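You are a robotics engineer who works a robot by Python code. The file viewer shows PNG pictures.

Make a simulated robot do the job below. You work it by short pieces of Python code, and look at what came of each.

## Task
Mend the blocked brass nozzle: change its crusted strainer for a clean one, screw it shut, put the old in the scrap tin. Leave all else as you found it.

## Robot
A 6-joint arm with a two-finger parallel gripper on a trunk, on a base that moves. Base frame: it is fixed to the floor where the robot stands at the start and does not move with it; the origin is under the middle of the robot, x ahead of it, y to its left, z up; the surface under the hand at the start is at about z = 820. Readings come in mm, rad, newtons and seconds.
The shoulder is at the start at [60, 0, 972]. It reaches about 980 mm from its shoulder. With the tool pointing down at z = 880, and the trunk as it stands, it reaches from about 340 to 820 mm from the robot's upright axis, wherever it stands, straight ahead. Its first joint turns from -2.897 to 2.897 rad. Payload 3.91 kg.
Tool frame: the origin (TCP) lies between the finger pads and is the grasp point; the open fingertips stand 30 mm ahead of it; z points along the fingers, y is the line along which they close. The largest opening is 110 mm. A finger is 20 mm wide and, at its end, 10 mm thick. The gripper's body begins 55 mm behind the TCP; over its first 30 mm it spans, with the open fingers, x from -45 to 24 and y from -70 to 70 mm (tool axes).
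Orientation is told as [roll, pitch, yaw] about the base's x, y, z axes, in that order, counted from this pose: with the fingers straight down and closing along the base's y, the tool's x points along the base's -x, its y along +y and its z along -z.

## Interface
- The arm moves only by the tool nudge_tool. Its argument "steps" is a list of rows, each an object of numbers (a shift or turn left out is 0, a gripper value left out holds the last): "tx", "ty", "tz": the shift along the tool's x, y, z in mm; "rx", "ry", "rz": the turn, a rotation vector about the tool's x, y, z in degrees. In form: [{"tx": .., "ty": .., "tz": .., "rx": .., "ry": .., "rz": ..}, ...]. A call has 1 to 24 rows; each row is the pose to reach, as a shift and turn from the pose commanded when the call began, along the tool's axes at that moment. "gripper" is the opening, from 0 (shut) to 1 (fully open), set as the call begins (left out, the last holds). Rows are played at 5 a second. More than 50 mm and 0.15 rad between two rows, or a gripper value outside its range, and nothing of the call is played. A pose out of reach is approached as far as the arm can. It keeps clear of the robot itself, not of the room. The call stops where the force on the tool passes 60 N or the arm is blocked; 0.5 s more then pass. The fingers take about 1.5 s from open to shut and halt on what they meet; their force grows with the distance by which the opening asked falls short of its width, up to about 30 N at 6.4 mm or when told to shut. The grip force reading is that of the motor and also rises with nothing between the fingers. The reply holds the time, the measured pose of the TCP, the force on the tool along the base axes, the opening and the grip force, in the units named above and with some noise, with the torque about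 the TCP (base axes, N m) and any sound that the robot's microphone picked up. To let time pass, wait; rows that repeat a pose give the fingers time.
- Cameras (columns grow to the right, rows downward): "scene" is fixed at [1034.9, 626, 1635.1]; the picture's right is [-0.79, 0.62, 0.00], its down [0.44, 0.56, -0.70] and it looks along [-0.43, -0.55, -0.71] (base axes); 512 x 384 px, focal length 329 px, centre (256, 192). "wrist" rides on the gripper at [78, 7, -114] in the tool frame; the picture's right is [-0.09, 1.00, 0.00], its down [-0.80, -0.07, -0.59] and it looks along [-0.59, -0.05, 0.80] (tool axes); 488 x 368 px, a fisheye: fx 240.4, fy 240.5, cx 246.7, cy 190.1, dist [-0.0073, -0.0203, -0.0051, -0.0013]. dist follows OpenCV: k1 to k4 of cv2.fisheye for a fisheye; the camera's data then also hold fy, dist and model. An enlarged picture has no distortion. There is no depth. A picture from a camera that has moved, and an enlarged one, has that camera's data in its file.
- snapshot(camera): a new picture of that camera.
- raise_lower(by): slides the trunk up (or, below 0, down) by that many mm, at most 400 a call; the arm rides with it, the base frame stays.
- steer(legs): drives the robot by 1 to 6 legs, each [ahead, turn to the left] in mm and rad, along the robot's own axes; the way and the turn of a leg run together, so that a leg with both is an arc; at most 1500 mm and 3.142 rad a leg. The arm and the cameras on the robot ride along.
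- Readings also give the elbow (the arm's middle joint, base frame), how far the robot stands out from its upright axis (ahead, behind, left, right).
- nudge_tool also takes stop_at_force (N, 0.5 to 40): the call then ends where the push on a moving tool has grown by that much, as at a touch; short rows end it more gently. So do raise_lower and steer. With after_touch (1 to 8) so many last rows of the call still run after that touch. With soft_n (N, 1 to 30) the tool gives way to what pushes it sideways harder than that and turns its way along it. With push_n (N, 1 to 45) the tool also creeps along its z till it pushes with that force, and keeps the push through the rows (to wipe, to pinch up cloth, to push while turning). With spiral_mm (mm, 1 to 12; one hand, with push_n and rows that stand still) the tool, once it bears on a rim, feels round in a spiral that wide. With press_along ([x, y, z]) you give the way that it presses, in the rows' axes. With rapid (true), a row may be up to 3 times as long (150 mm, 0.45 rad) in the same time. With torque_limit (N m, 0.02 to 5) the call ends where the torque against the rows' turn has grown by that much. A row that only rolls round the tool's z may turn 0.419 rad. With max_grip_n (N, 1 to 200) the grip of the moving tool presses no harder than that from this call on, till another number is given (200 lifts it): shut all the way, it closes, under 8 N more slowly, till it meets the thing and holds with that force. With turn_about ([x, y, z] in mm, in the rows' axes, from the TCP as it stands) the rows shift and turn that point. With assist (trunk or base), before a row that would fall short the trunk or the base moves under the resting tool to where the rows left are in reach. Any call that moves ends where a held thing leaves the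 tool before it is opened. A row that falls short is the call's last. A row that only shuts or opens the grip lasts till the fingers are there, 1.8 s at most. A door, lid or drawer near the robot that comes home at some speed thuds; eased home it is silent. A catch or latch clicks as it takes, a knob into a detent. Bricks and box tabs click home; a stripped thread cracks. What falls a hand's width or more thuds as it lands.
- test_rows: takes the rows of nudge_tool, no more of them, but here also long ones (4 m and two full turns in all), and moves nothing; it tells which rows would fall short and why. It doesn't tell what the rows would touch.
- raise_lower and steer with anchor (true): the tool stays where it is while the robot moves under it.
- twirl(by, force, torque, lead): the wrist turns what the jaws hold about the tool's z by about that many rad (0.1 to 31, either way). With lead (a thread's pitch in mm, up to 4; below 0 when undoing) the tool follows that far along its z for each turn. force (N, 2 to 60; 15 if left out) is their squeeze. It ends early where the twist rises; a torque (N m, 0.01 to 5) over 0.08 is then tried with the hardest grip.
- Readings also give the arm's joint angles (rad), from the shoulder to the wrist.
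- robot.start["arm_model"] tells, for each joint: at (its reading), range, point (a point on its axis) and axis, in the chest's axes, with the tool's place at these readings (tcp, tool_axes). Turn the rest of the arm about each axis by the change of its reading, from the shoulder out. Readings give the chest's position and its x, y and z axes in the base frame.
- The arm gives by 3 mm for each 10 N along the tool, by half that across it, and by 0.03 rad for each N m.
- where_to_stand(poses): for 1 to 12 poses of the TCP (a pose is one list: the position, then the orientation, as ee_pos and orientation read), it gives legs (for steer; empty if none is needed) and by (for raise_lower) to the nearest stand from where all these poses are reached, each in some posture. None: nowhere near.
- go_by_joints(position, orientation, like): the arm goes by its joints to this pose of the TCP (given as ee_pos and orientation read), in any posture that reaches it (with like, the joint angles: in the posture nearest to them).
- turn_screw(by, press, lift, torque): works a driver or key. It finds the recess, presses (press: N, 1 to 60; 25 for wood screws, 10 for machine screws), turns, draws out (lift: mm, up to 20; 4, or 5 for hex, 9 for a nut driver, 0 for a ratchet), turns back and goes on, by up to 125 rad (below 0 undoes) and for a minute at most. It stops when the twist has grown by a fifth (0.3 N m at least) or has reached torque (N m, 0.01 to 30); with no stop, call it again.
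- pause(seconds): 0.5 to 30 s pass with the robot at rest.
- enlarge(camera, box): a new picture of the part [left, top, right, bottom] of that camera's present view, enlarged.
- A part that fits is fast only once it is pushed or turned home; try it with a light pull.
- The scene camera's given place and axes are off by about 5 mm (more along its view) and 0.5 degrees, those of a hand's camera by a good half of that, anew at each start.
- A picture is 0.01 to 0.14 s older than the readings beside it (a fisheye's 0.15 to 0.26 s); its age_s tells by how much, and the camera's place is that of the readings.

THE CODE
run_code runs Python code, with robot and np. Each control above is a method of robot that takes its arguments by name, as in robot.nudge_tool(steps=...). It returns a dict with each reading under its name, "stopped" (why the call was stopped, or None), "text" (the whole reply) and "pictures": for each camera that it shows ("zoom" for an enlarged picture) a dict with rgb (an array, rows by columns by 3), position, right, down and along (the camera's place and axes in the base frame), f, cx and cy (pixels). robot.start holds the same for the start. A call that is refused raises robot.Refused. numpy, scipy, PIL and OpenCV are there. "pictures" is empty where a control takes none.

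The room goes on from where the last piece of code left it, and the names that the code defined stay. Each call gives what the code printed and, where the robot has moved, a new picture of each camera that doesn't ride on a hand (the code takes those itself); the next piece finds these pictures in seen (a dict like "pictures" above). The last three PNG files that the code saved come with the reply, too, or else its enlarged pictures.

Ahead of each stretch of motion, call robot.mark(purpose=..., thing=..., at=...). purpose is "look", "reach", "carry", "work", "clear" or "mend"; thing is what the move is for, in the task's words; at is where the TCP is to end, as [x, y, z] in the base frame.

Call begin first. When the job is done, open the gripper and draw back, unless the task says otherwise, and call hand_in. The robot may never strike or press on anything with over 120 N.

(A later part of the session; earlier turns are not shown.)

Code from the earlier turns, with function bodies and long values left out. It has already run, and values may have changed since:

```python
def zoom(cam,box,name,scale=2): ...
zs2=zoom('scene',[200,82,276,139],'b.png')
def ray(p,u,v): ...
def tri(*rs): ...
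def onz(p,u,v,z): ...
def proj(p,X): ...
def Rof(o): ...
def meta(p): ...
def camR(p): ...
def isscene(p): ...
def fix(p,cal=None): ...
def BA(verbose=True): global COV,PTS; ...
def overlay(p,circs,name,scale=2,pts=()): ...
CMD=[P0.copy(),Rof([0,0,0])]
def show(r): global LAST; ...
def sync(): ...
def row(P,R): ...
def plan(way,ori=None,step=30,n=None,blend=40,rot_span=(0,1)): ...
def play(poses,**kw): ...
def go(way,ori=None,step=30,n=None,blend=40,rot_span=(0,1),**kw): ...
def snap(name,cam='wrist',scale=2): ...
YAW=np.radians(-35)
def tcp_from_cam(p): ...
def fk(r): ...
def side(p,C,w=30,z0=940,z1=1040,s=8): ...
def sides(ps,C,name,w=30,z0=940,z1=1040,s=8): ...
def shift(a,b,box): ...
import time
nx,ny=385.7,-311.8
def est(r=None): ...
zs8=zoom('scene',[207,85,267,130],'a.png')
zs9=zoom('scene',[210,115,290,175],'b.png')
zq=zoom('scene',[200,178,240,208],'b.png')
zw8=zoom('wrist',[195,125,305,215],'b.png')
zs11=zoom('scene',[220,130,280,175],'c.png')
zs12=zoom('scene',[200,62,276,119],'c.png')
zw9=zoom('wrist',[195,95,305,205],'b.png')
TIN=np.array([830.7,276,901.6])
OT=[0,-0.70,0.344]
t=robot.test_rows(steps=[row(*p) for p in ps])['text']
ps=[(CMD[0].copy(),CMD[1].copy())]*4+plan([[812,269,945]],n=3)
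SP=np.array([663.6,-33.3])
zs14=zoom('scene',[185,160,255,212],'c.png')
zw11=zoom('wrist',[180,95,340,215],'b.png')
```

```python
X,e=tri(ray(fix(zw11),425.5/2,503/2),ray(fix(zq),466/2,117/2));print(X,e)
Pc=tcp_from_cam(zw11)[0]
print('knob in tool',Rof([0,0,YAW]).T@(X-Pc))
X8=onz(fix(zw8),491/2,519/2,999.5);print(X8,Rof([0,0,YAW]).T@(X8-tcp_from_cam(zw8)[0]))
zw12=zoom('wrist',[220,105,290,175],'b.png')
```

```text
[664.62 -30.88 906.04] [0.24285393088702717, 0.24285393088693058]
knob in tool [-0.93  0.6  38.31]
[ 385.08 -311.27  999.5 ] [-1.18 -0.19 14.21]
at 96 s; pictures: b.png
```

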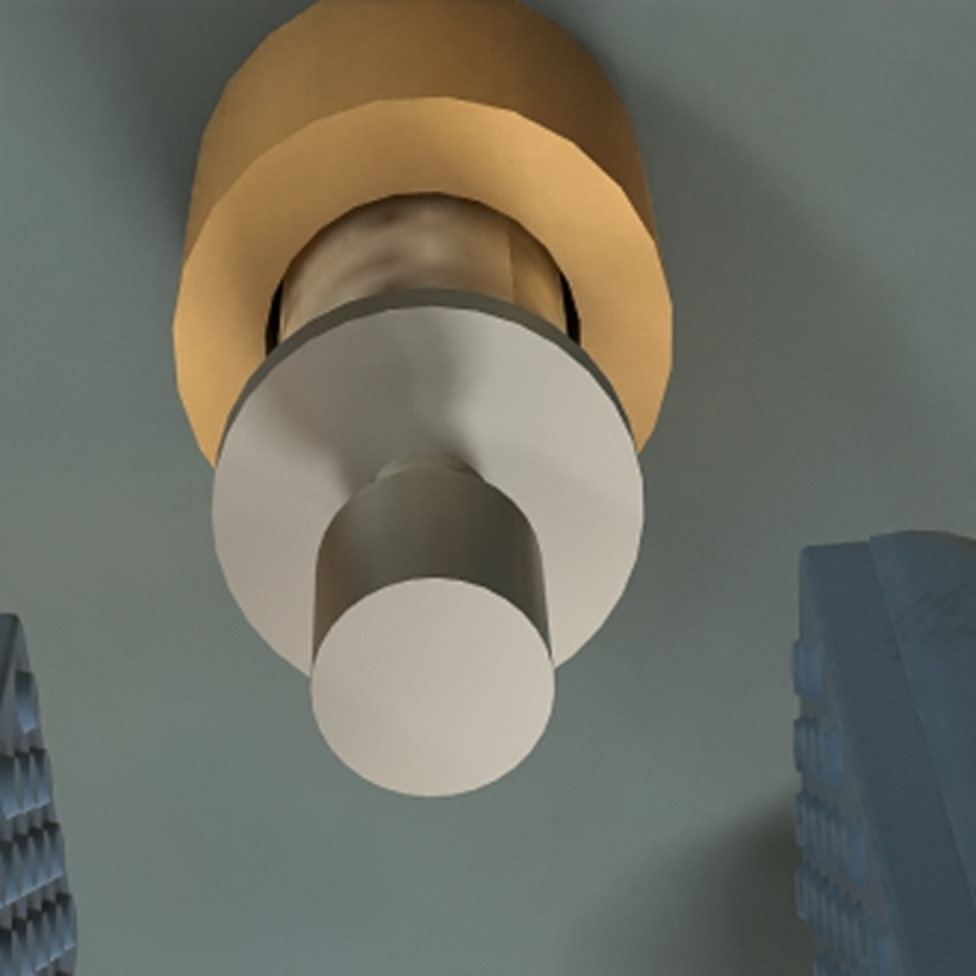

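```python
CMD[0]=np.array([663.8,-31.6,946.0]);CMD[1]=Rof([0,-.001,YAW])
G=np.array([664.8,-31.2,919.0])
robot.mark(purpose='reach',thing='clean strainer',at=G.tolist())
r=go([G],[0,0,YAW],n=4)
r=play([(CMD[0].copy(),CMD[1].copy())]*4,gripper=0)
print(est()[0],est()[2]*1000)
if 10<r['width']<14 and not r['stopped']:
    robot.mark(purpose='carry',thing='clean strainer',at=[nx,ny,1013])
    ps=[(G+[0,0,h],CMD[1].copy()) for h in (5,15,30)]
    keep=CMD[0].copy();CMD[0]=G+[0,0,30]
    ps+=plan([G+[0,0,125],[nx+10,ny+10,1110],[nx,ny,1066]],n=18,blend=70)
    CMD[0]=keep
    r=play(ps)
time.sleep(.6);print(est()[0],est()[2]*1000)
zs15=zoom('scene',[200,62,276,119],'c.png')
sides([zs12,zs15],[nx,ny],'a.png',z0=950,z1=1070)
zw13=zoom('wrist',[195,95,305,205],'b.png');print(tcp_from_cam(zw13))
```

```text
{'stopped': None, 'time_s': 97.4, 'ee_pos': [665.8, -34.5, 919.3], 'orientation': [0.001, -0.004, -0.609], 'force': [0.2, 0.1, 0.1], 'wrist_torque': [0.01, 0.02, -0.06], 'width': 36.6, 'grip_force': 0.1, 'joint angles': [0.056, 0.627, 0.0, 1.457, -0.002, 1.054, 0.553], 'chest position': [-0.7, -0.2, 972.2]}
  >> ["joints allow a turn about the tool's z of: [2.443, -3.491]"]
{'stopped': None, 'time_s': 98.9, 'ee_pos': [666.0, -34.5, 919.1], 'orientation': [0.001, -0.004, -0.609], 'force': [1.1, -0.6, 0.7], 'wrist_torque': [0.02, -0.05, 0.01], 'width': 11.9, 'grip_force': 29.8, 'joint angles': [0.056, 0.627, 0.0, 1.457, -0.002, 1.054, 0.553], 'chest position': [-0.7, -0.2, 972.2]}
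  >> ['mean force: [-0.13, 0.0, 0.0]', "joints allow a turn about the tool's z of: [2.443, -3.491]"]
[665.24 -34.52 920.25] [   0.2    -3.75 -607.99]
{'stopped': None, 'time_s': 103.6, 'ee_pos': [386.9, -312.8, 1066.5], 'orientation': [0.001, -0.004, -0.609], 'force': [0.4, 0.2, -0.1], 'wrist_torque': [-0.03, 0.03, 0.02], 'width': 11.9, 'grip_force': 29.9, 'joint angles': [0.764, 0.134, 0.0, 1.789, 0.002, 1.215, -0.155], 'chest position': [-0.8, -0.2, 972.2]}
  >> ["joints allow a turn about the tool's z of: [3.142, -2.793]"]
[ 385.83 -312.6  1066.52] [   1.21   -3.65 -609.69]
(array([ 384.43, -312.27, 1066.59]), array([   0.71,   -5.09, -605.96]))
at 104 s; pictures: scene, c.png, a.png, b.png
```

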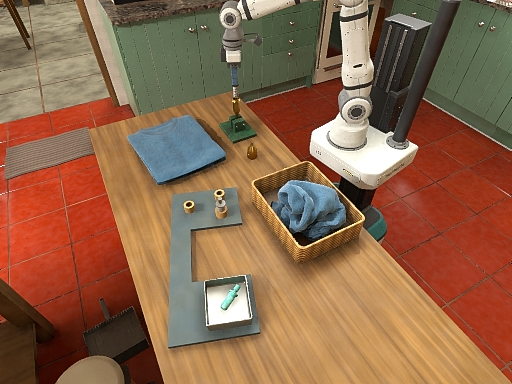

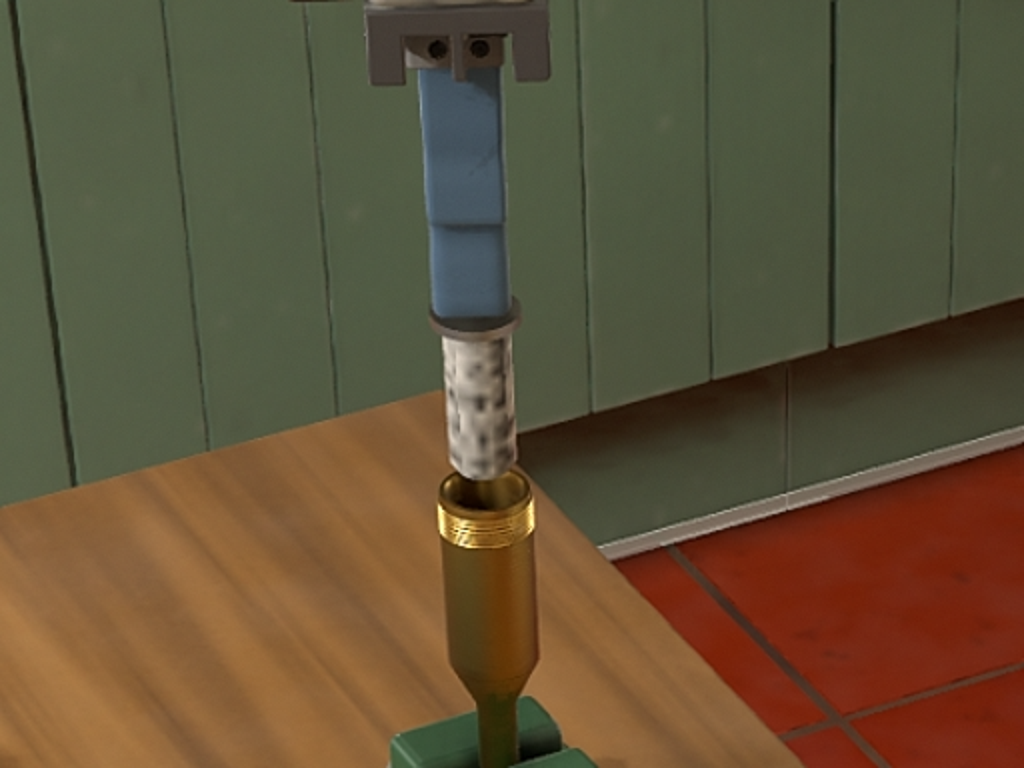

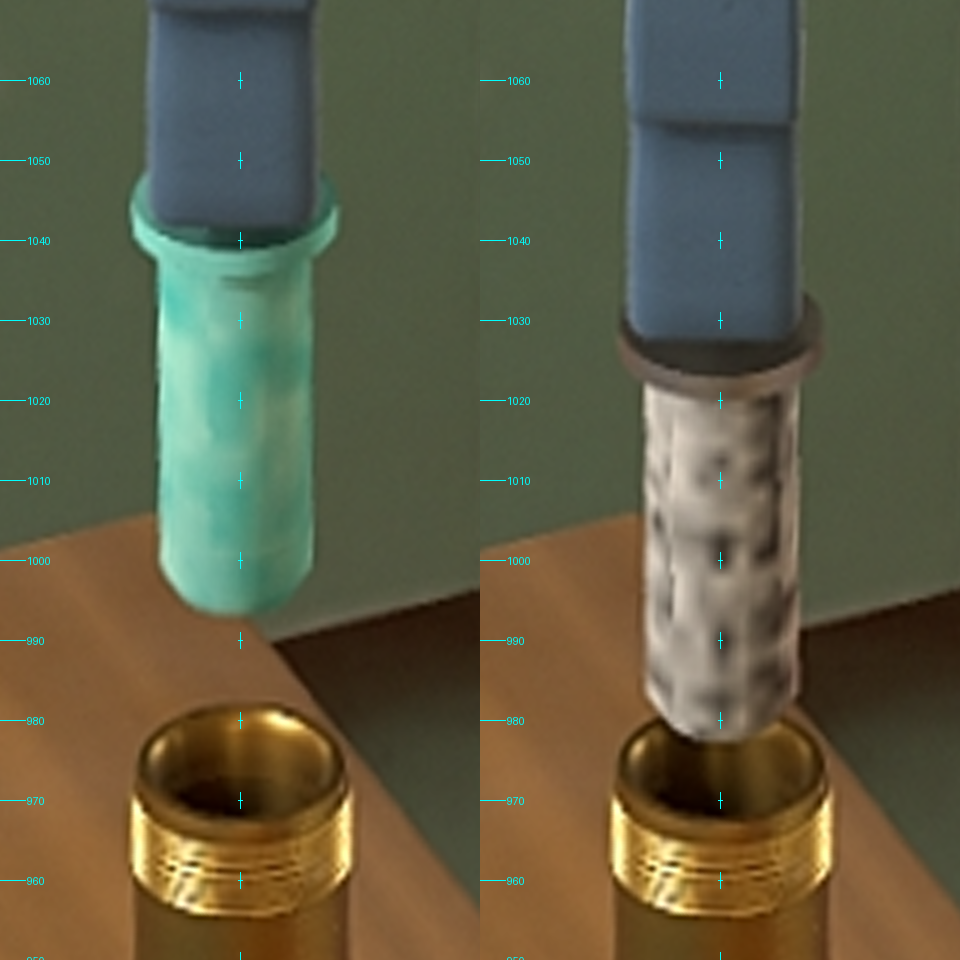

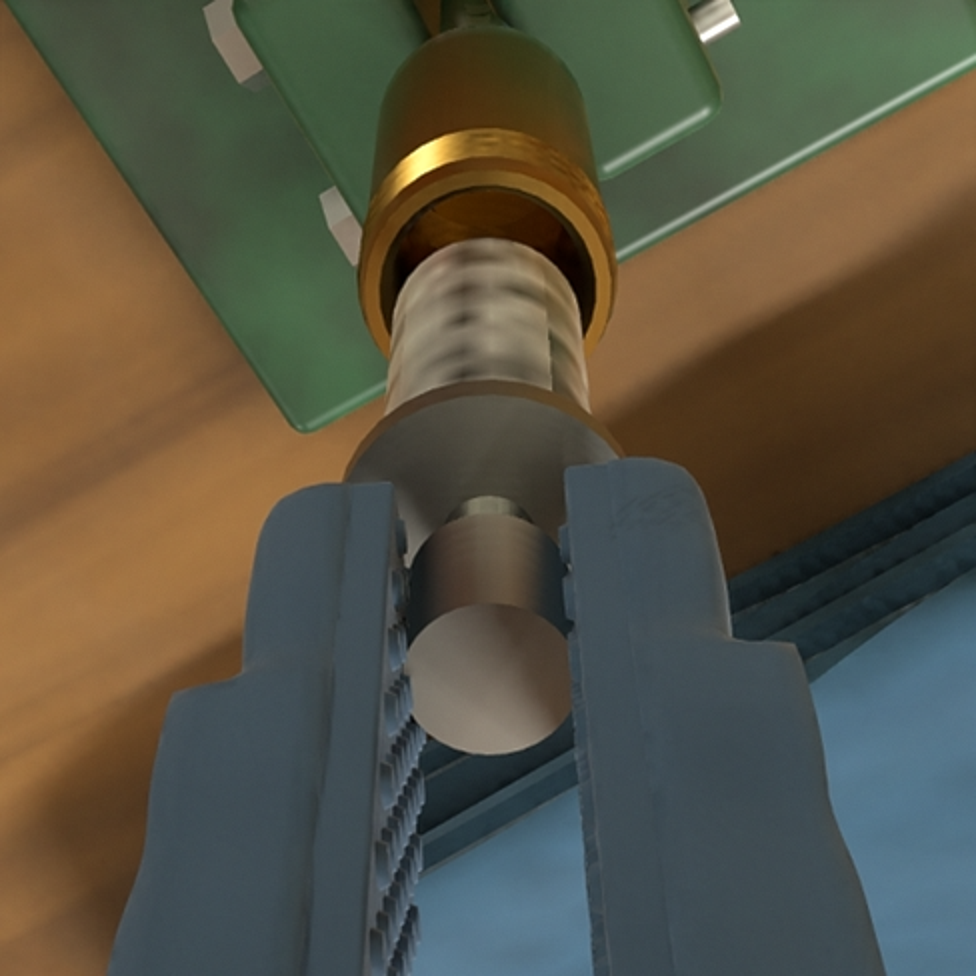

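```python
ps=[(np.array([nx,ny,z]),CMD[1].copy()) for z in (1062,1057,1052,1047,1042,1037,1032,1027,1022,1018.5,1016,1014.5,1013,1011.5,1010)]
r=play(ps,stop_at_force=5)
time.sleep(.6);print(est()[0],est()[2]*1000)
zs16=zoom('scene',[207,85,267,130],'c.png')
sides([zs8,zs16],[nx,ny],'a.png',z0=940,z1=1020,s=10)
zw14=zoom('wrist',[195,125,305,215],'b.png');print(tcp_from_cam(zw14))
```

```text
{'stopped': "stopped in row 13: the force on the tool changed by as much as was asked; the commanded pose now lies on the row's line, as far along as the tool got", 'time_s': 106.7, 'ee_pos': [386.1, -313.2, 1018.7], 'orientation': [0.008, -0.004, -0.607], 'force': [2.4, 2.3, -1.5], 'wrist_torque': [0.11, -0.07, -0.01], 'width': 11.9, 'grip_force': 30.3, 'joint angles': [0.77, 0.171, 0.0, 1.876, 0.009, 1.093, -0.166], 'chest position': [-0.6, 0.0, 972.2]}
  >> ["joints allow a turn about the tool's z of: [3.142, -2.793]", "stopped in row 13: the force on the tool changed by as much as was asked; the commanded pose now lies on the row's line, as far along as the tool got"]
[ 384.92 -313.34 1018.98] [   7.2    -2.56 -608.12]
(array([ 382.35, -312.6 , 1019.19]), array([   6.29,   -5.63, -607.83]))
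at 107 s; pictures: scene, c.png, a.png, b.png
```

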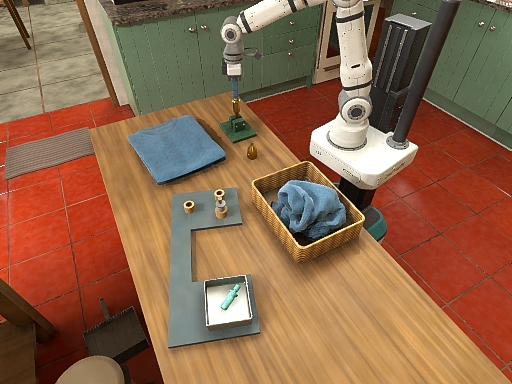

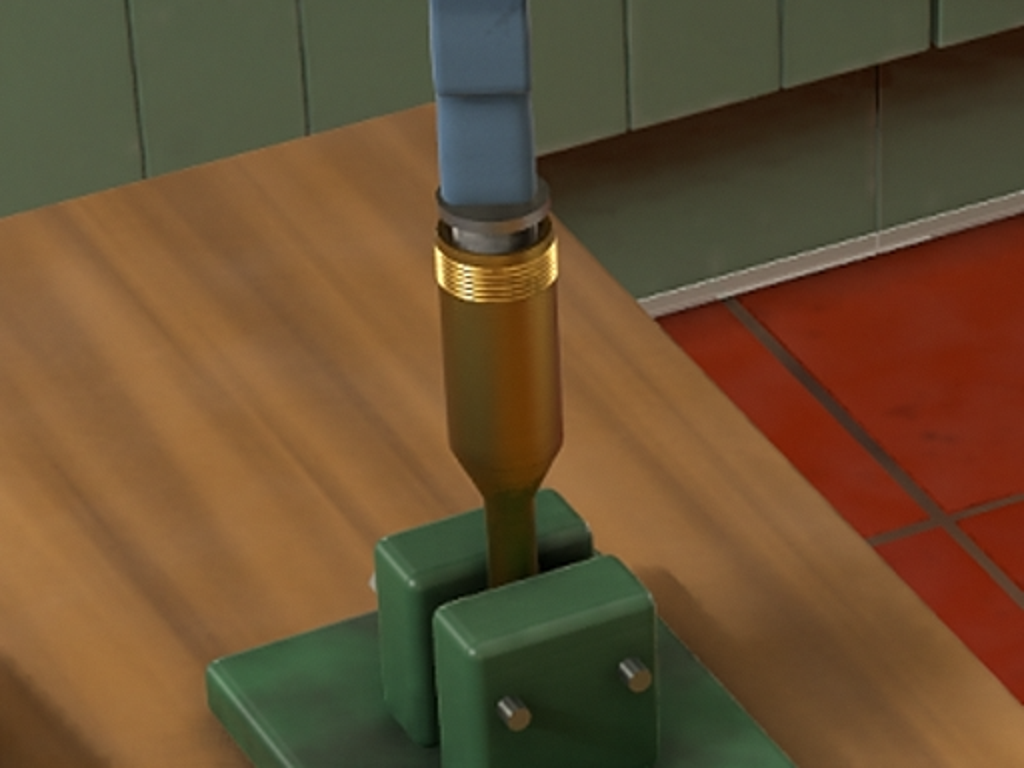

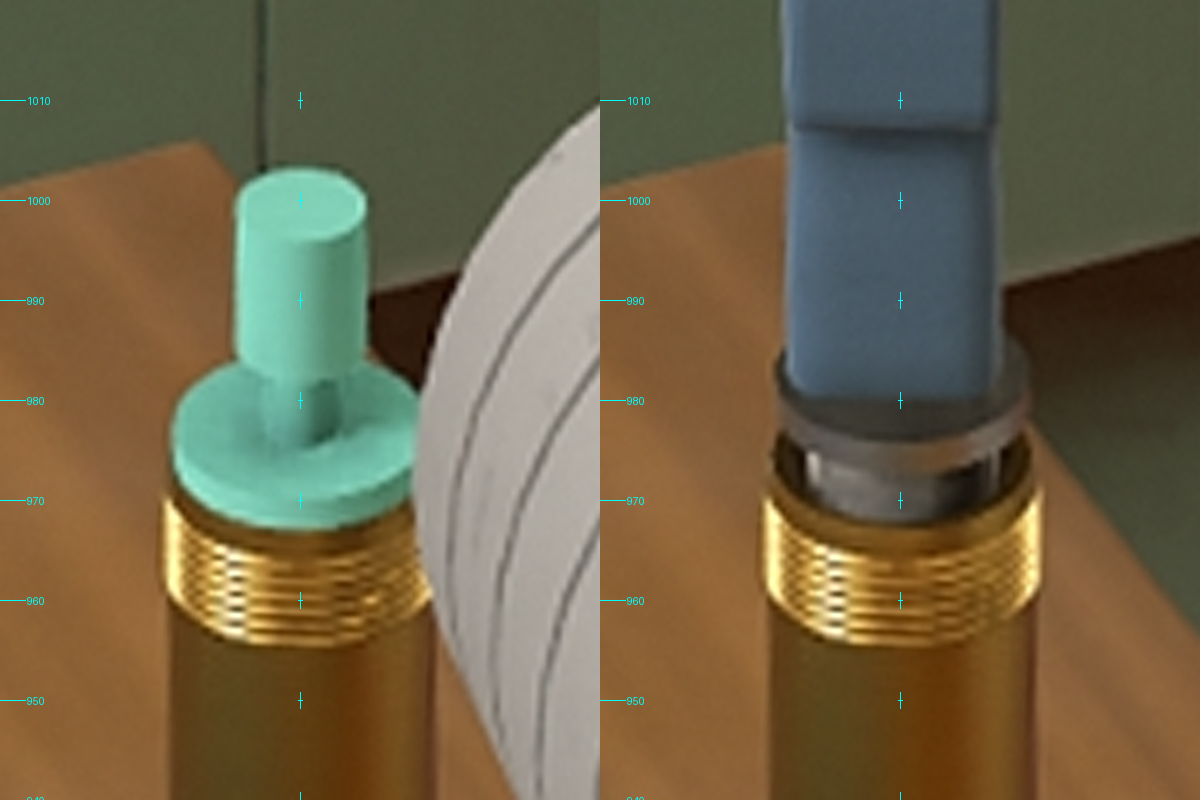

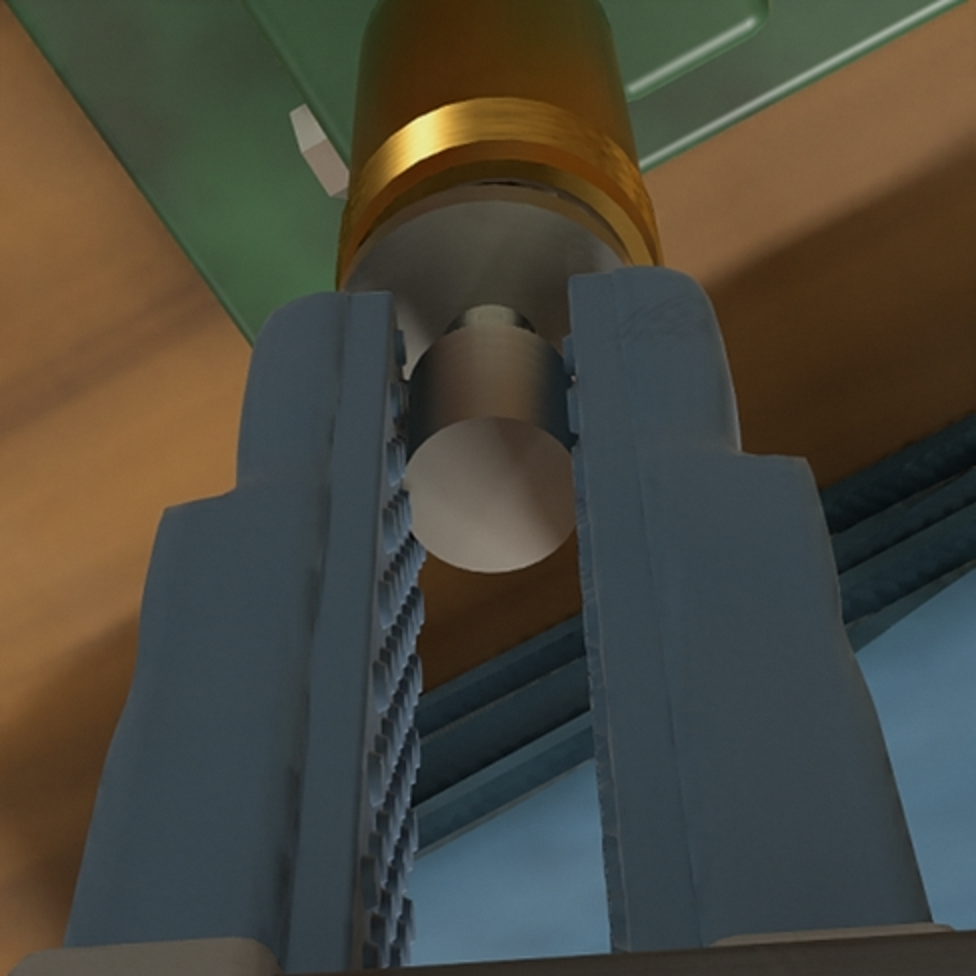

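```python
r=show(robot.nudge_tool(steps=[dict(ty=1.3,tz=z) for z in (0.5,2,3.5,4.7,5.6,6.3,6.3,6.3)],stop_at_force=10))
time.sleep(.6);print(est()[0],est()[2]*1000)
zs17=zoom('scene',[207,85,267,130],'c.png')
sides([zs8,zs17],[nx,ny],'a.png',z0=940,z1=1020,s=10)
zw15=zoom('wrist',[195,125,305,215],'b.png');print(tcp_from_cam(zw15))
```

```text
{'stopped': None, 'time_s': 108.5, 'ee_pos': [386.0, -312.7, 1012.6], 'orientation': [0.002, -0.004, -0.607], 'force': [-0.1, 0.0, 2.8], 'wrist_torque': [-0.02, -0.01, -0.01], 'width': 11.9, 'grip_force': 30.5, 'joint angles': [0.764, 0.175, 0.0, 1.885, 0.002, 1.077, -0.157], 'chest position': [-1.0, -0.1, 972.3]}
  >> ['mean force: [-0.37, -0.86, 3.06]', "joints allow a turn about the tool's z of: [3.142, -2.793]"]
[ 385.75 -312.66 1014.32] [   0.97   -4.85 -607.92]
(array([ 386.59, -310.63, 1014.16]), array([   2.44,   -6.11, -606.83]))
at 108 s; pictures: scene, c.png, a.png, b.png
```

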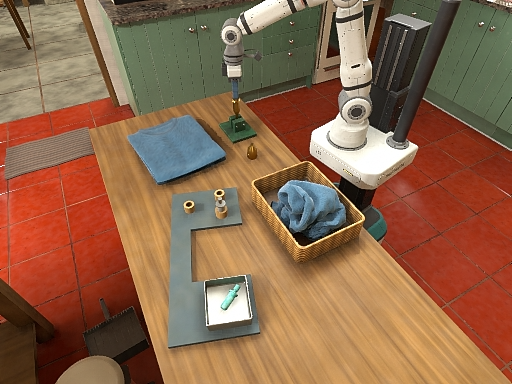

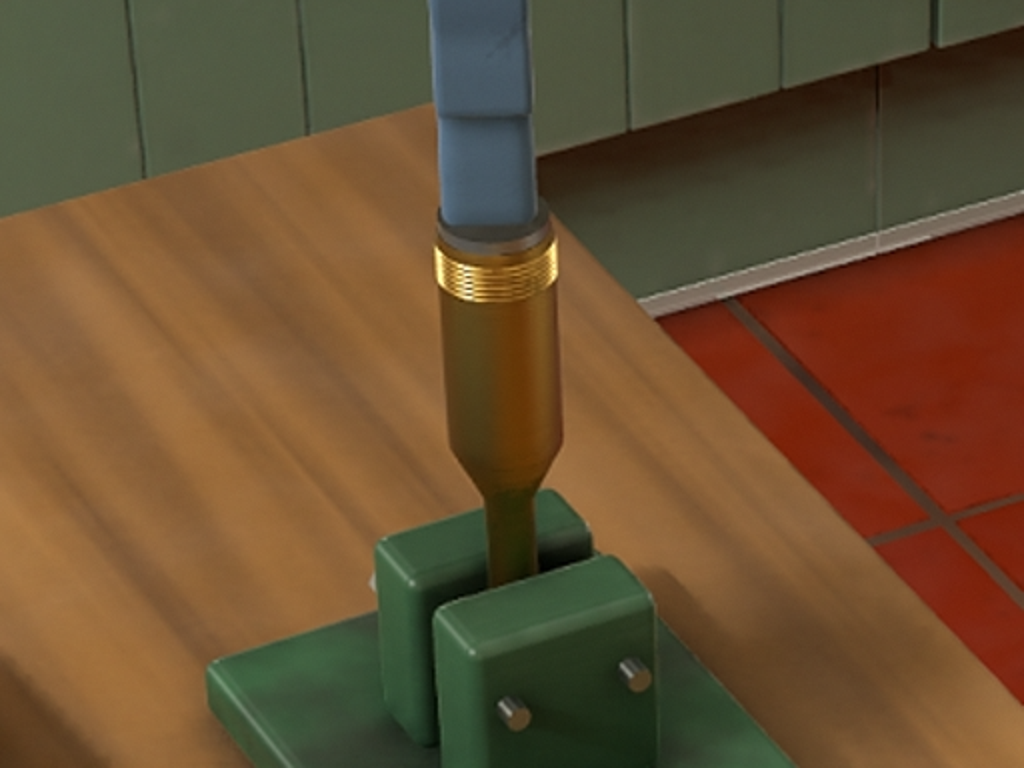

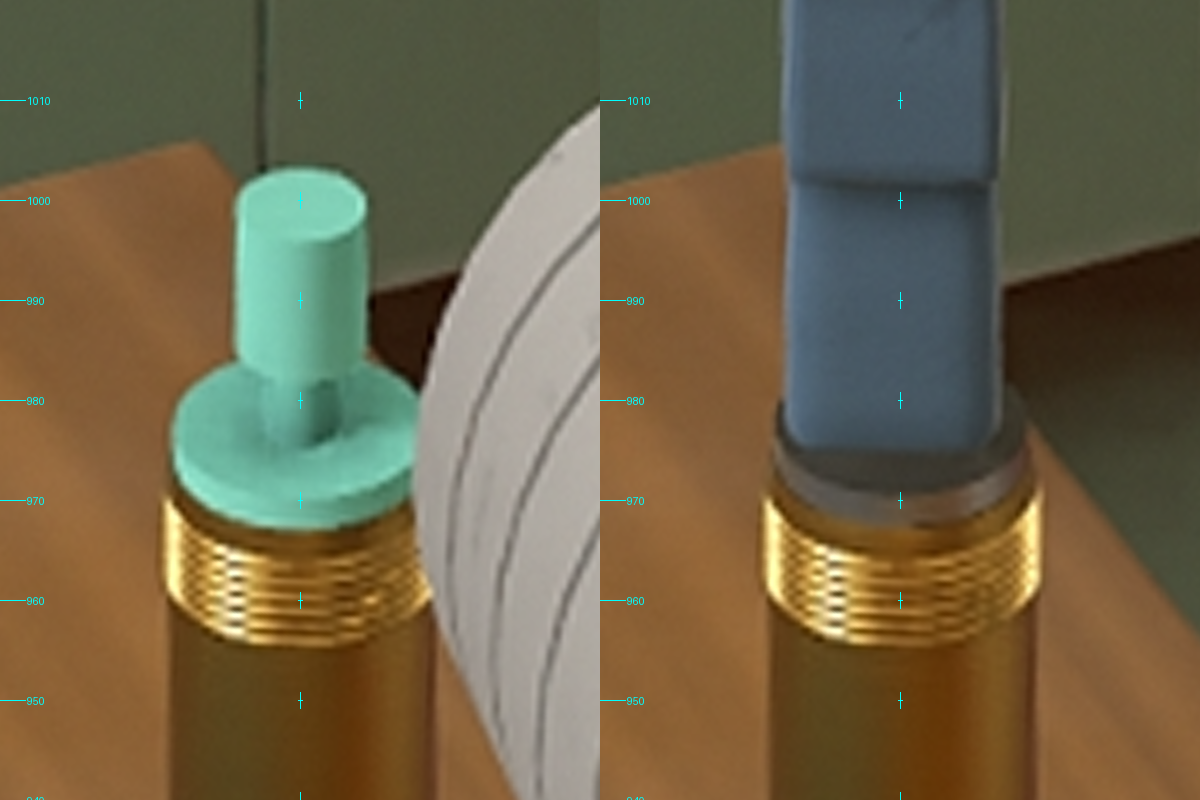

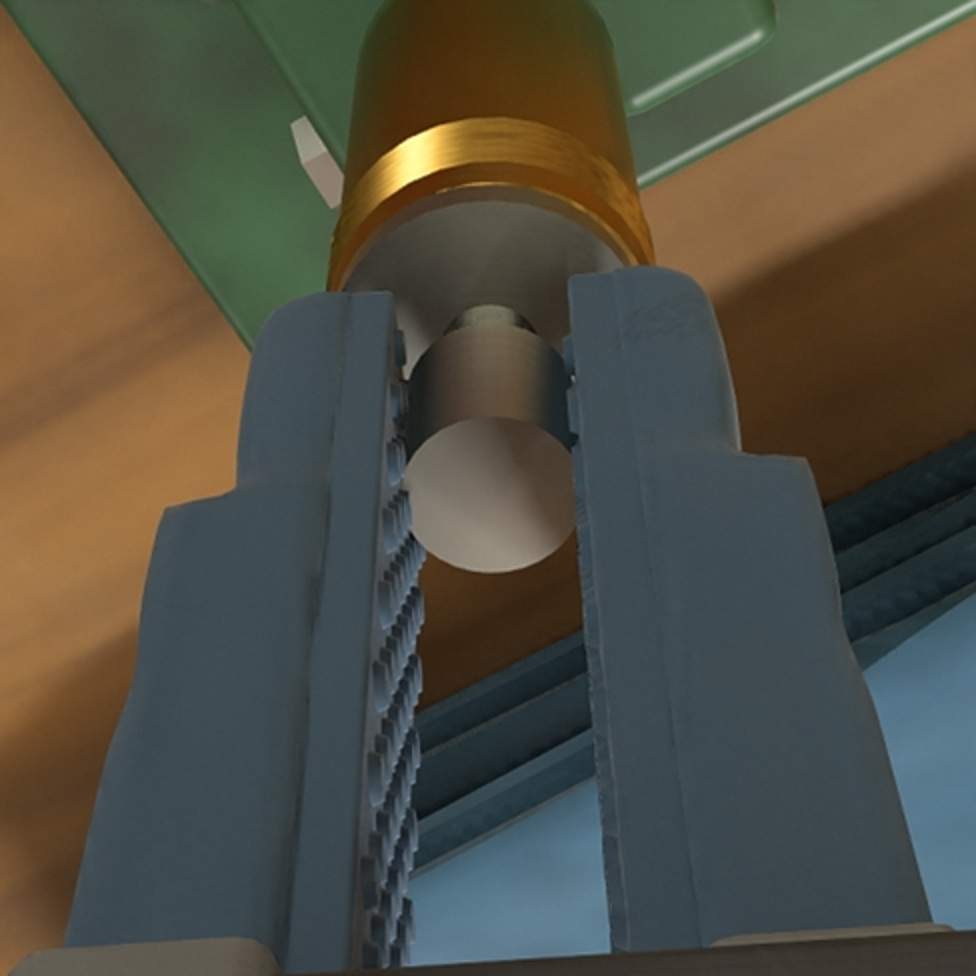

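```python
print(onz(fix(zs11),547.5/2,239/2,882),onz(fix(zs9),538/2,369/2,882))
CMD[0]=np.array([386.0,-311.9,1013.0]);CMD[1]=Rof([.002,-.0045,-.6075])
robot.mark(purpose='clear',thing='clean strainer',at=[nx,ny,1050])
ps=[(CMD[0].copy(),CMD[1].copy())]*2+plan([[386,-311.9,1050]],n=3)
r=play(ps,gripper=.52)
robot.mark(purpose='reach',thing='cap of the brass nozzle',at=[440.4,-145,855])
r=go([[400,-270,1062],[440.4,-145,1020],[440.4,-145,854.5]],[0,0,YAW],n=14,blend=70)
time.sleep(.6);print(est()[0],est()[2]*1000)
zs18=zoom('scene',[220,130,280,175],'c.png')
sides([zs11,zs18],[440.4,-145],'a.png',z0=800,z1=900)
zw16=zoom('wrist',[160,120,340,260],'b.png');print(tcp_from_cam(zw16))
zs19=zoom('scene',[207,85,267,130],'c.png')
```

```text
[ 440.06 -143.83  882.  ] [ 439.56 -144.76  882.  ]
{'stopped': None, 'time_s': 110.5, 'ee_pos': [385.7, -311.2, 1049.4], 'orientation': [0.002, 0.004, -0.606], 'force': [-0.2, -0.3, -0.2], 'wrist_torque': [-0.01, -0.02, 0.01], 'width': 57.2, 'grip_force': 0.0, 'joint angles': [0.764, 0.147, 0.0, 1.82, 0.0, 1.176, -0.155], 'chest position': [-0.8, -0.2, 972.2]}
  >> ["joints allow a turn about the tool's z of: [3.142, -2.793]"]
{'stopped': None, 'time_s': 113.8, 'ee_pos': [442.7, -146.7, 855.0], 'orientation': [-0.002, 0.006, -0.617], 'force': [0.5, 0.1, 0.5], 'wrist_torque': [-0.02, 0.0, -0.02], 'width': 57.2, 'grip_force': 0.0, 'joint angles': [0.367, 0.326, 0.0, 2.192, 0.0, 0.627, 0.25], 'chest position': [-0.8, -0.2, 972.2]}
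  >> ["joints allow a turn about the tool's z of: [2.618, -3.142]"]
[ 441.85 -147.3   855.81] [  -0.95    3.47 -616.94]
(array([ 441.94, -146.79,  855.42]), array([   0.02,    1.07, -615.25]))
at 114 s; pictures: scene, a.png, b.png, c.png
```

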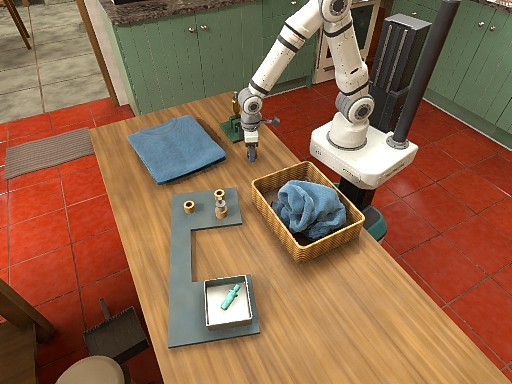

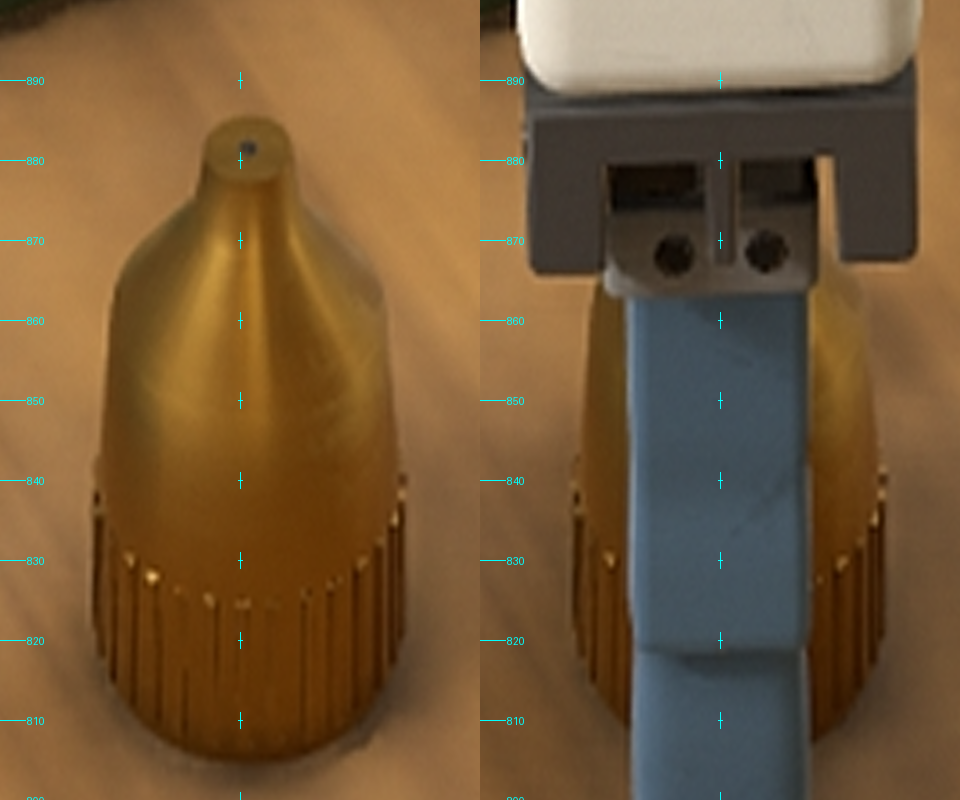

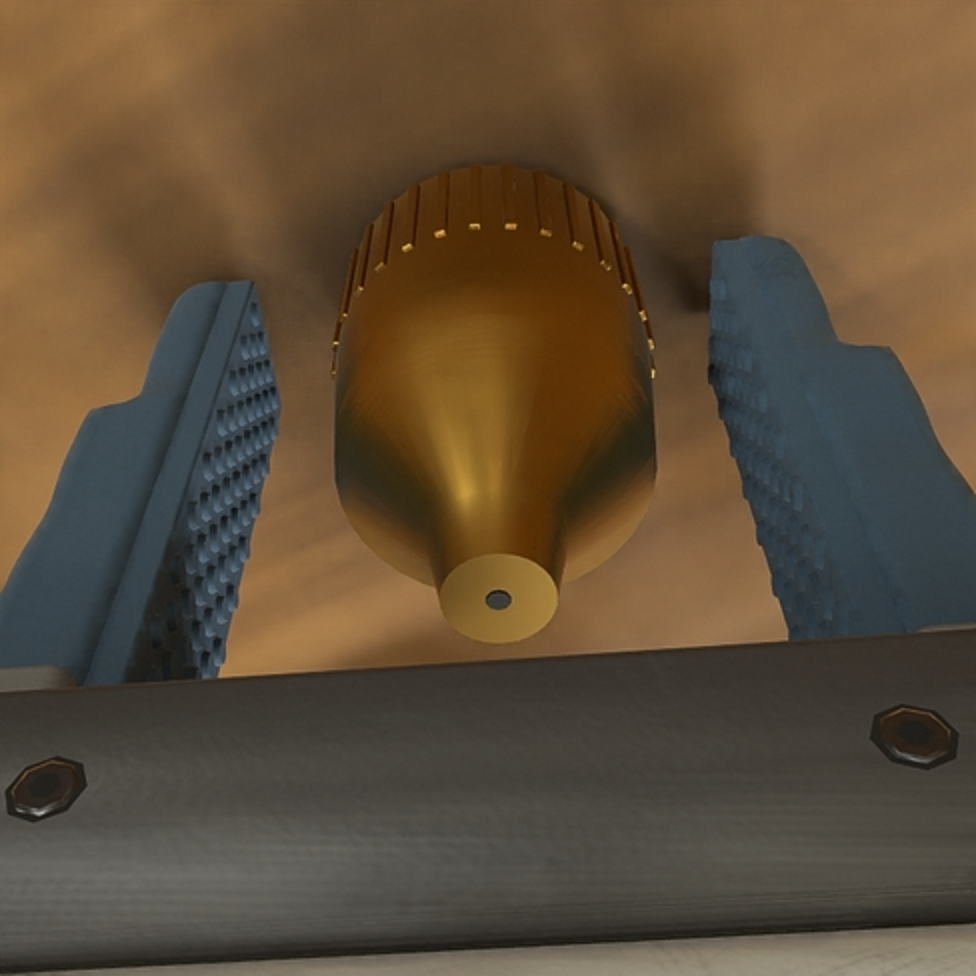

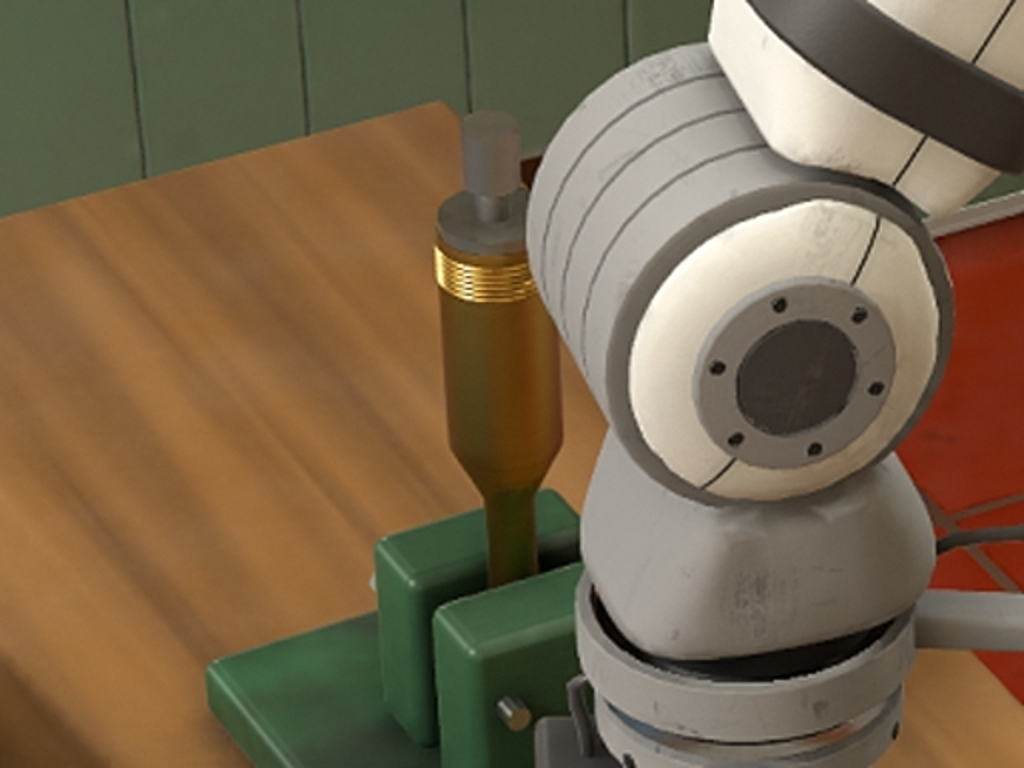

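```python
CMD[0]=np.array([442.0,-146.9,855.3]);CMD[1]=Rof([-.001,.003,-.616])
r=play([(np.array([440.6,-145.2,855.0]),Rof([0,0,-.615]))])
r=play([(CMD[0].copy(),CMD[1].copy())]*3,gripper=0)
print(est()[0],est()[2]*1000)
if 33<r['width']<41 and not r['stopped']:
    robot.mark(purpose='carry',thing='cap of the brass nozzle',at=[nx,ny,1005])
    r=go([[438,-152,1050],[nx,ny,1090],[nx,ny,1030]],[0,0,YAW],n=16,blend=55)
time.sleep(.6);print(est()[0],est()[2]*1000)
zs20=zoom('scene',[200,72,276,129],'c.png')
sides([zs2,zs20],[nx,ny],'a.png',z0=950,z1=1060)
zw17=zoom('wrist',[160,120,340,260],'b.png');print(tcp_from_cam(zw17))
```

```text
{'stopped': None, 'time_s': 114.5, 'ee_pos': [441.4, -144.6, 853.8], 'orientation': [-0.002, 0.006, -0.617], 'force': [-0.3, 0.5, 0.2], 'wrist_torque': [0.01, 0.03, -0.01], 'width': 57.2, 'grip_force': 0.1, 'joint angles': [0.363, 0.325, 0.0, 2.199, 0.0, 0.621, 0.253], 'chest position': [-0.8, -0.2, 972.2]}
  >> ["joints allow a turn about the tool's z of: [2.618, -3.142]"]
{'stopped': None, 'time_s': 115.8, 'ee_pos': [441.5, -144.5, 853.6], 'orientation': [-0.002, 0.006, -0.617], 'force': [-0.2, -0.4, 1.6], 'wrist_torque': [0.01, 0.04, 0.03], 'width': 37.0, 'grip_force': 30.3, 'joint angles': [0.363, 0.326, 0.0, 2.199, -0.002, 0.621, 0.255], 'chest position': [-0.8, -0.2, 972.2]}
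  >> ['mean force: [0.17, 0.05, 0.46]', "joints allow a turn about the tool's z of: [2.618, -3.142]"]
[ 440.33 -145.22  854.09] [  -2.34    4.14 -616.31]
{'stopped': None, 'time_s': 119.4, 'ee_pos': [387.0, -312.2, 1029.9], 'orientation': [0.001, 0.005, -0.608], 'force': [0.6, -0.2, -1.4], 'wrist_torque': [-0.01, -0.02, 0.0], 'width': 37.0, 'grip_force': 30.2, 'joint angles': [0.761, 0.162, 0.0, 1.854, -0.002, 1.129, -0.152], 'chest position': [-0.8, -0.2, 972.2]}
  >> ["joints allow a turn about the tool's z of: [3.142, -2.793]"]
[ 385.79 -311.73 1030.75] [  -1.36    3.83 -608.13]
(array([ 385.02, -310.02, 1030.16]), array([   0.24,    1.82, -608.62]))
at 119 s; pictures: scene, c.png, a.png, b.png
```

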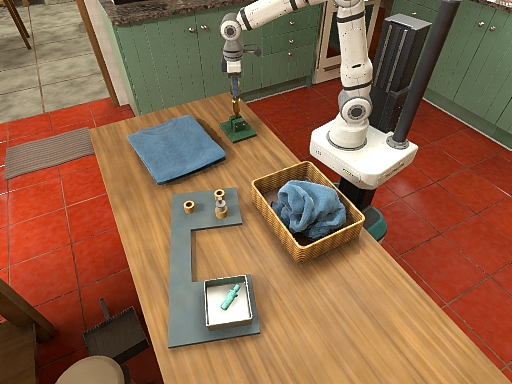

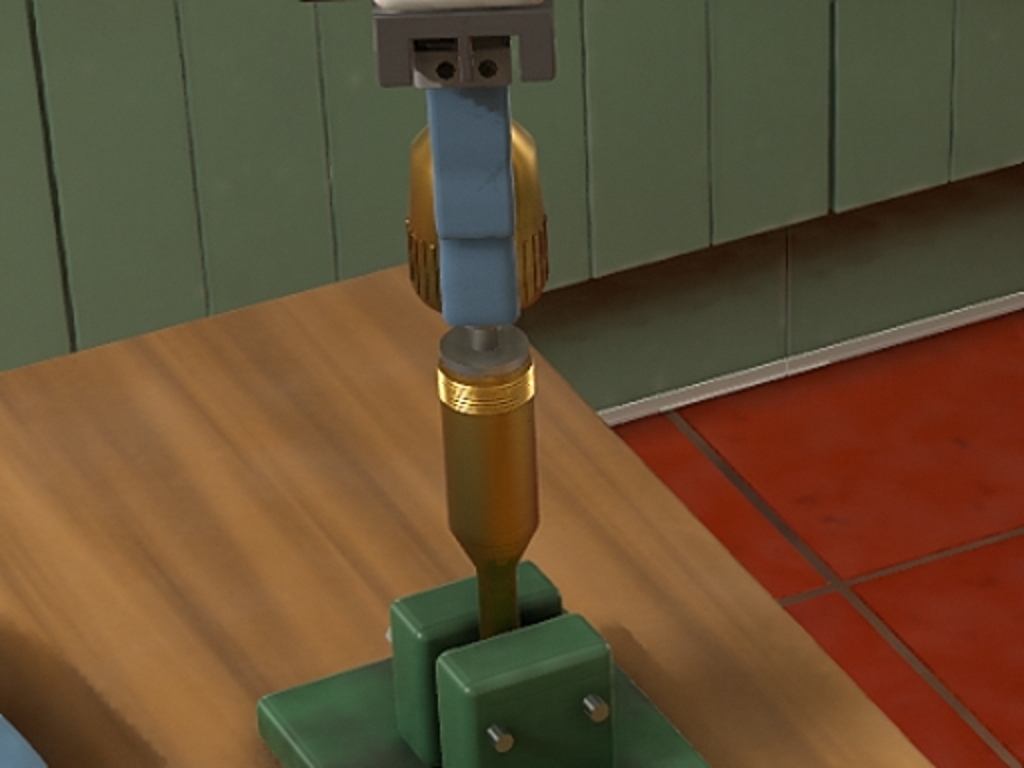

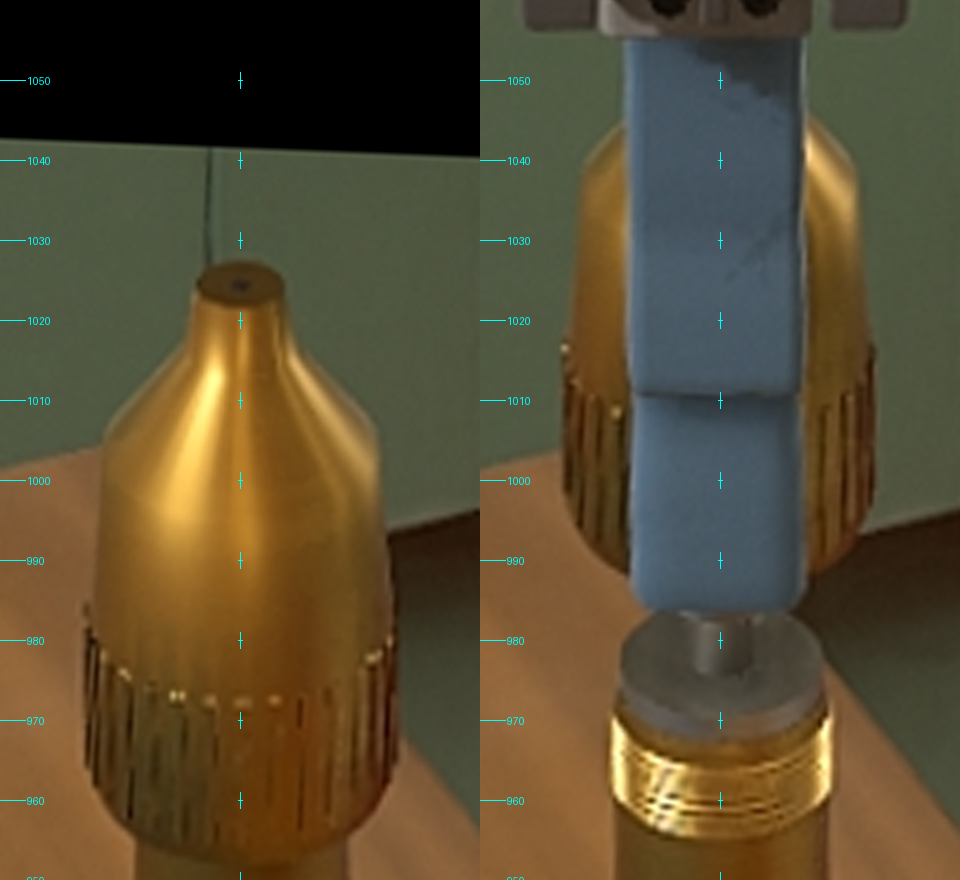

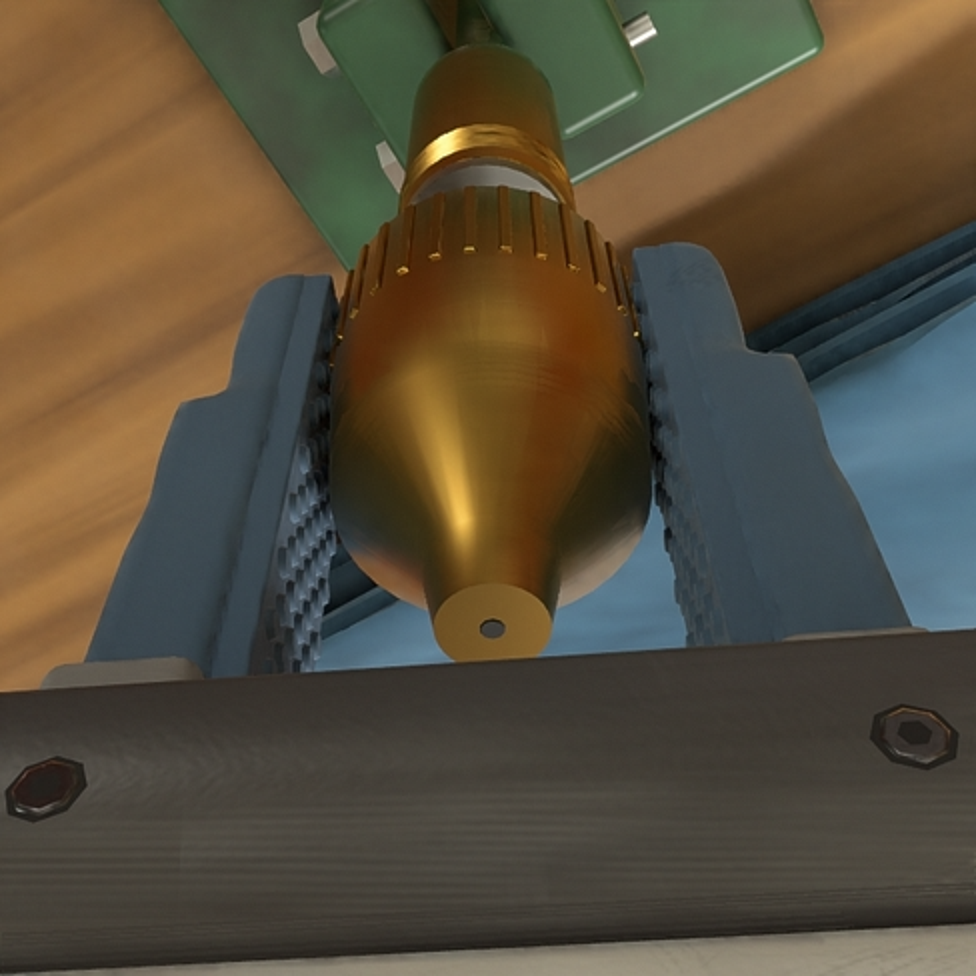

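```python
r=show(robot.nudge_tool(steps=[dict(tx=.2,ty=.2,tz=z) for z in (4,9,14,18,21,23.5,25.5,27,28,29,30)],stop_at_force=6))
time.sleep(.6);print(est()[0],est()[2]*1000)
zs21=zoom('scene',[200,82,276,139],'c.png')
sides([zs2,zs21],[nx,ny],'a.png')
zw18=zoom('wrist',[160,120,340,260],'b.png');print(tcp_from_cam(zw18))
```

```text
{'stopped': "stopped in row 9: the force on the tool changed by as much as was asked; the commanded pose now lies on the row's line, as far along as the tool got", 'time_s': 121.6, 'ee_pos': [386.2, -310.8, 1003.2], 'orientation': [-0.001, 0.002, -0.607], 'force': [1.8, -2.3, -1.3], 'wrist_torque': [-0.03, -0.02, 0.02], 'width': 37.0, 'grip_force': 29.7, 'joint angles': [0.761, 0.185, 0.0, 1.902, -0.002, 1.054, -0.152], 'chest position': [-0.6, -0.4, 972.2]}
  >> ["joints allow a turn about the tool's z of: [3.142, -2.793]", "stopped in row 9: the force on the tool changed by as much as was asked; the commanded pose now lies on the row's line, as far along as the tool got"]
[ 385.98 -311.91 1003.56] [  -1.82    0.28 -607.99]
(array([ 386.42, -309.82, 1003.91]), array([  -0.36,   -0.04, -607.24]))
at 122 s; pictures: scene, c.png, a.png, b.png
```

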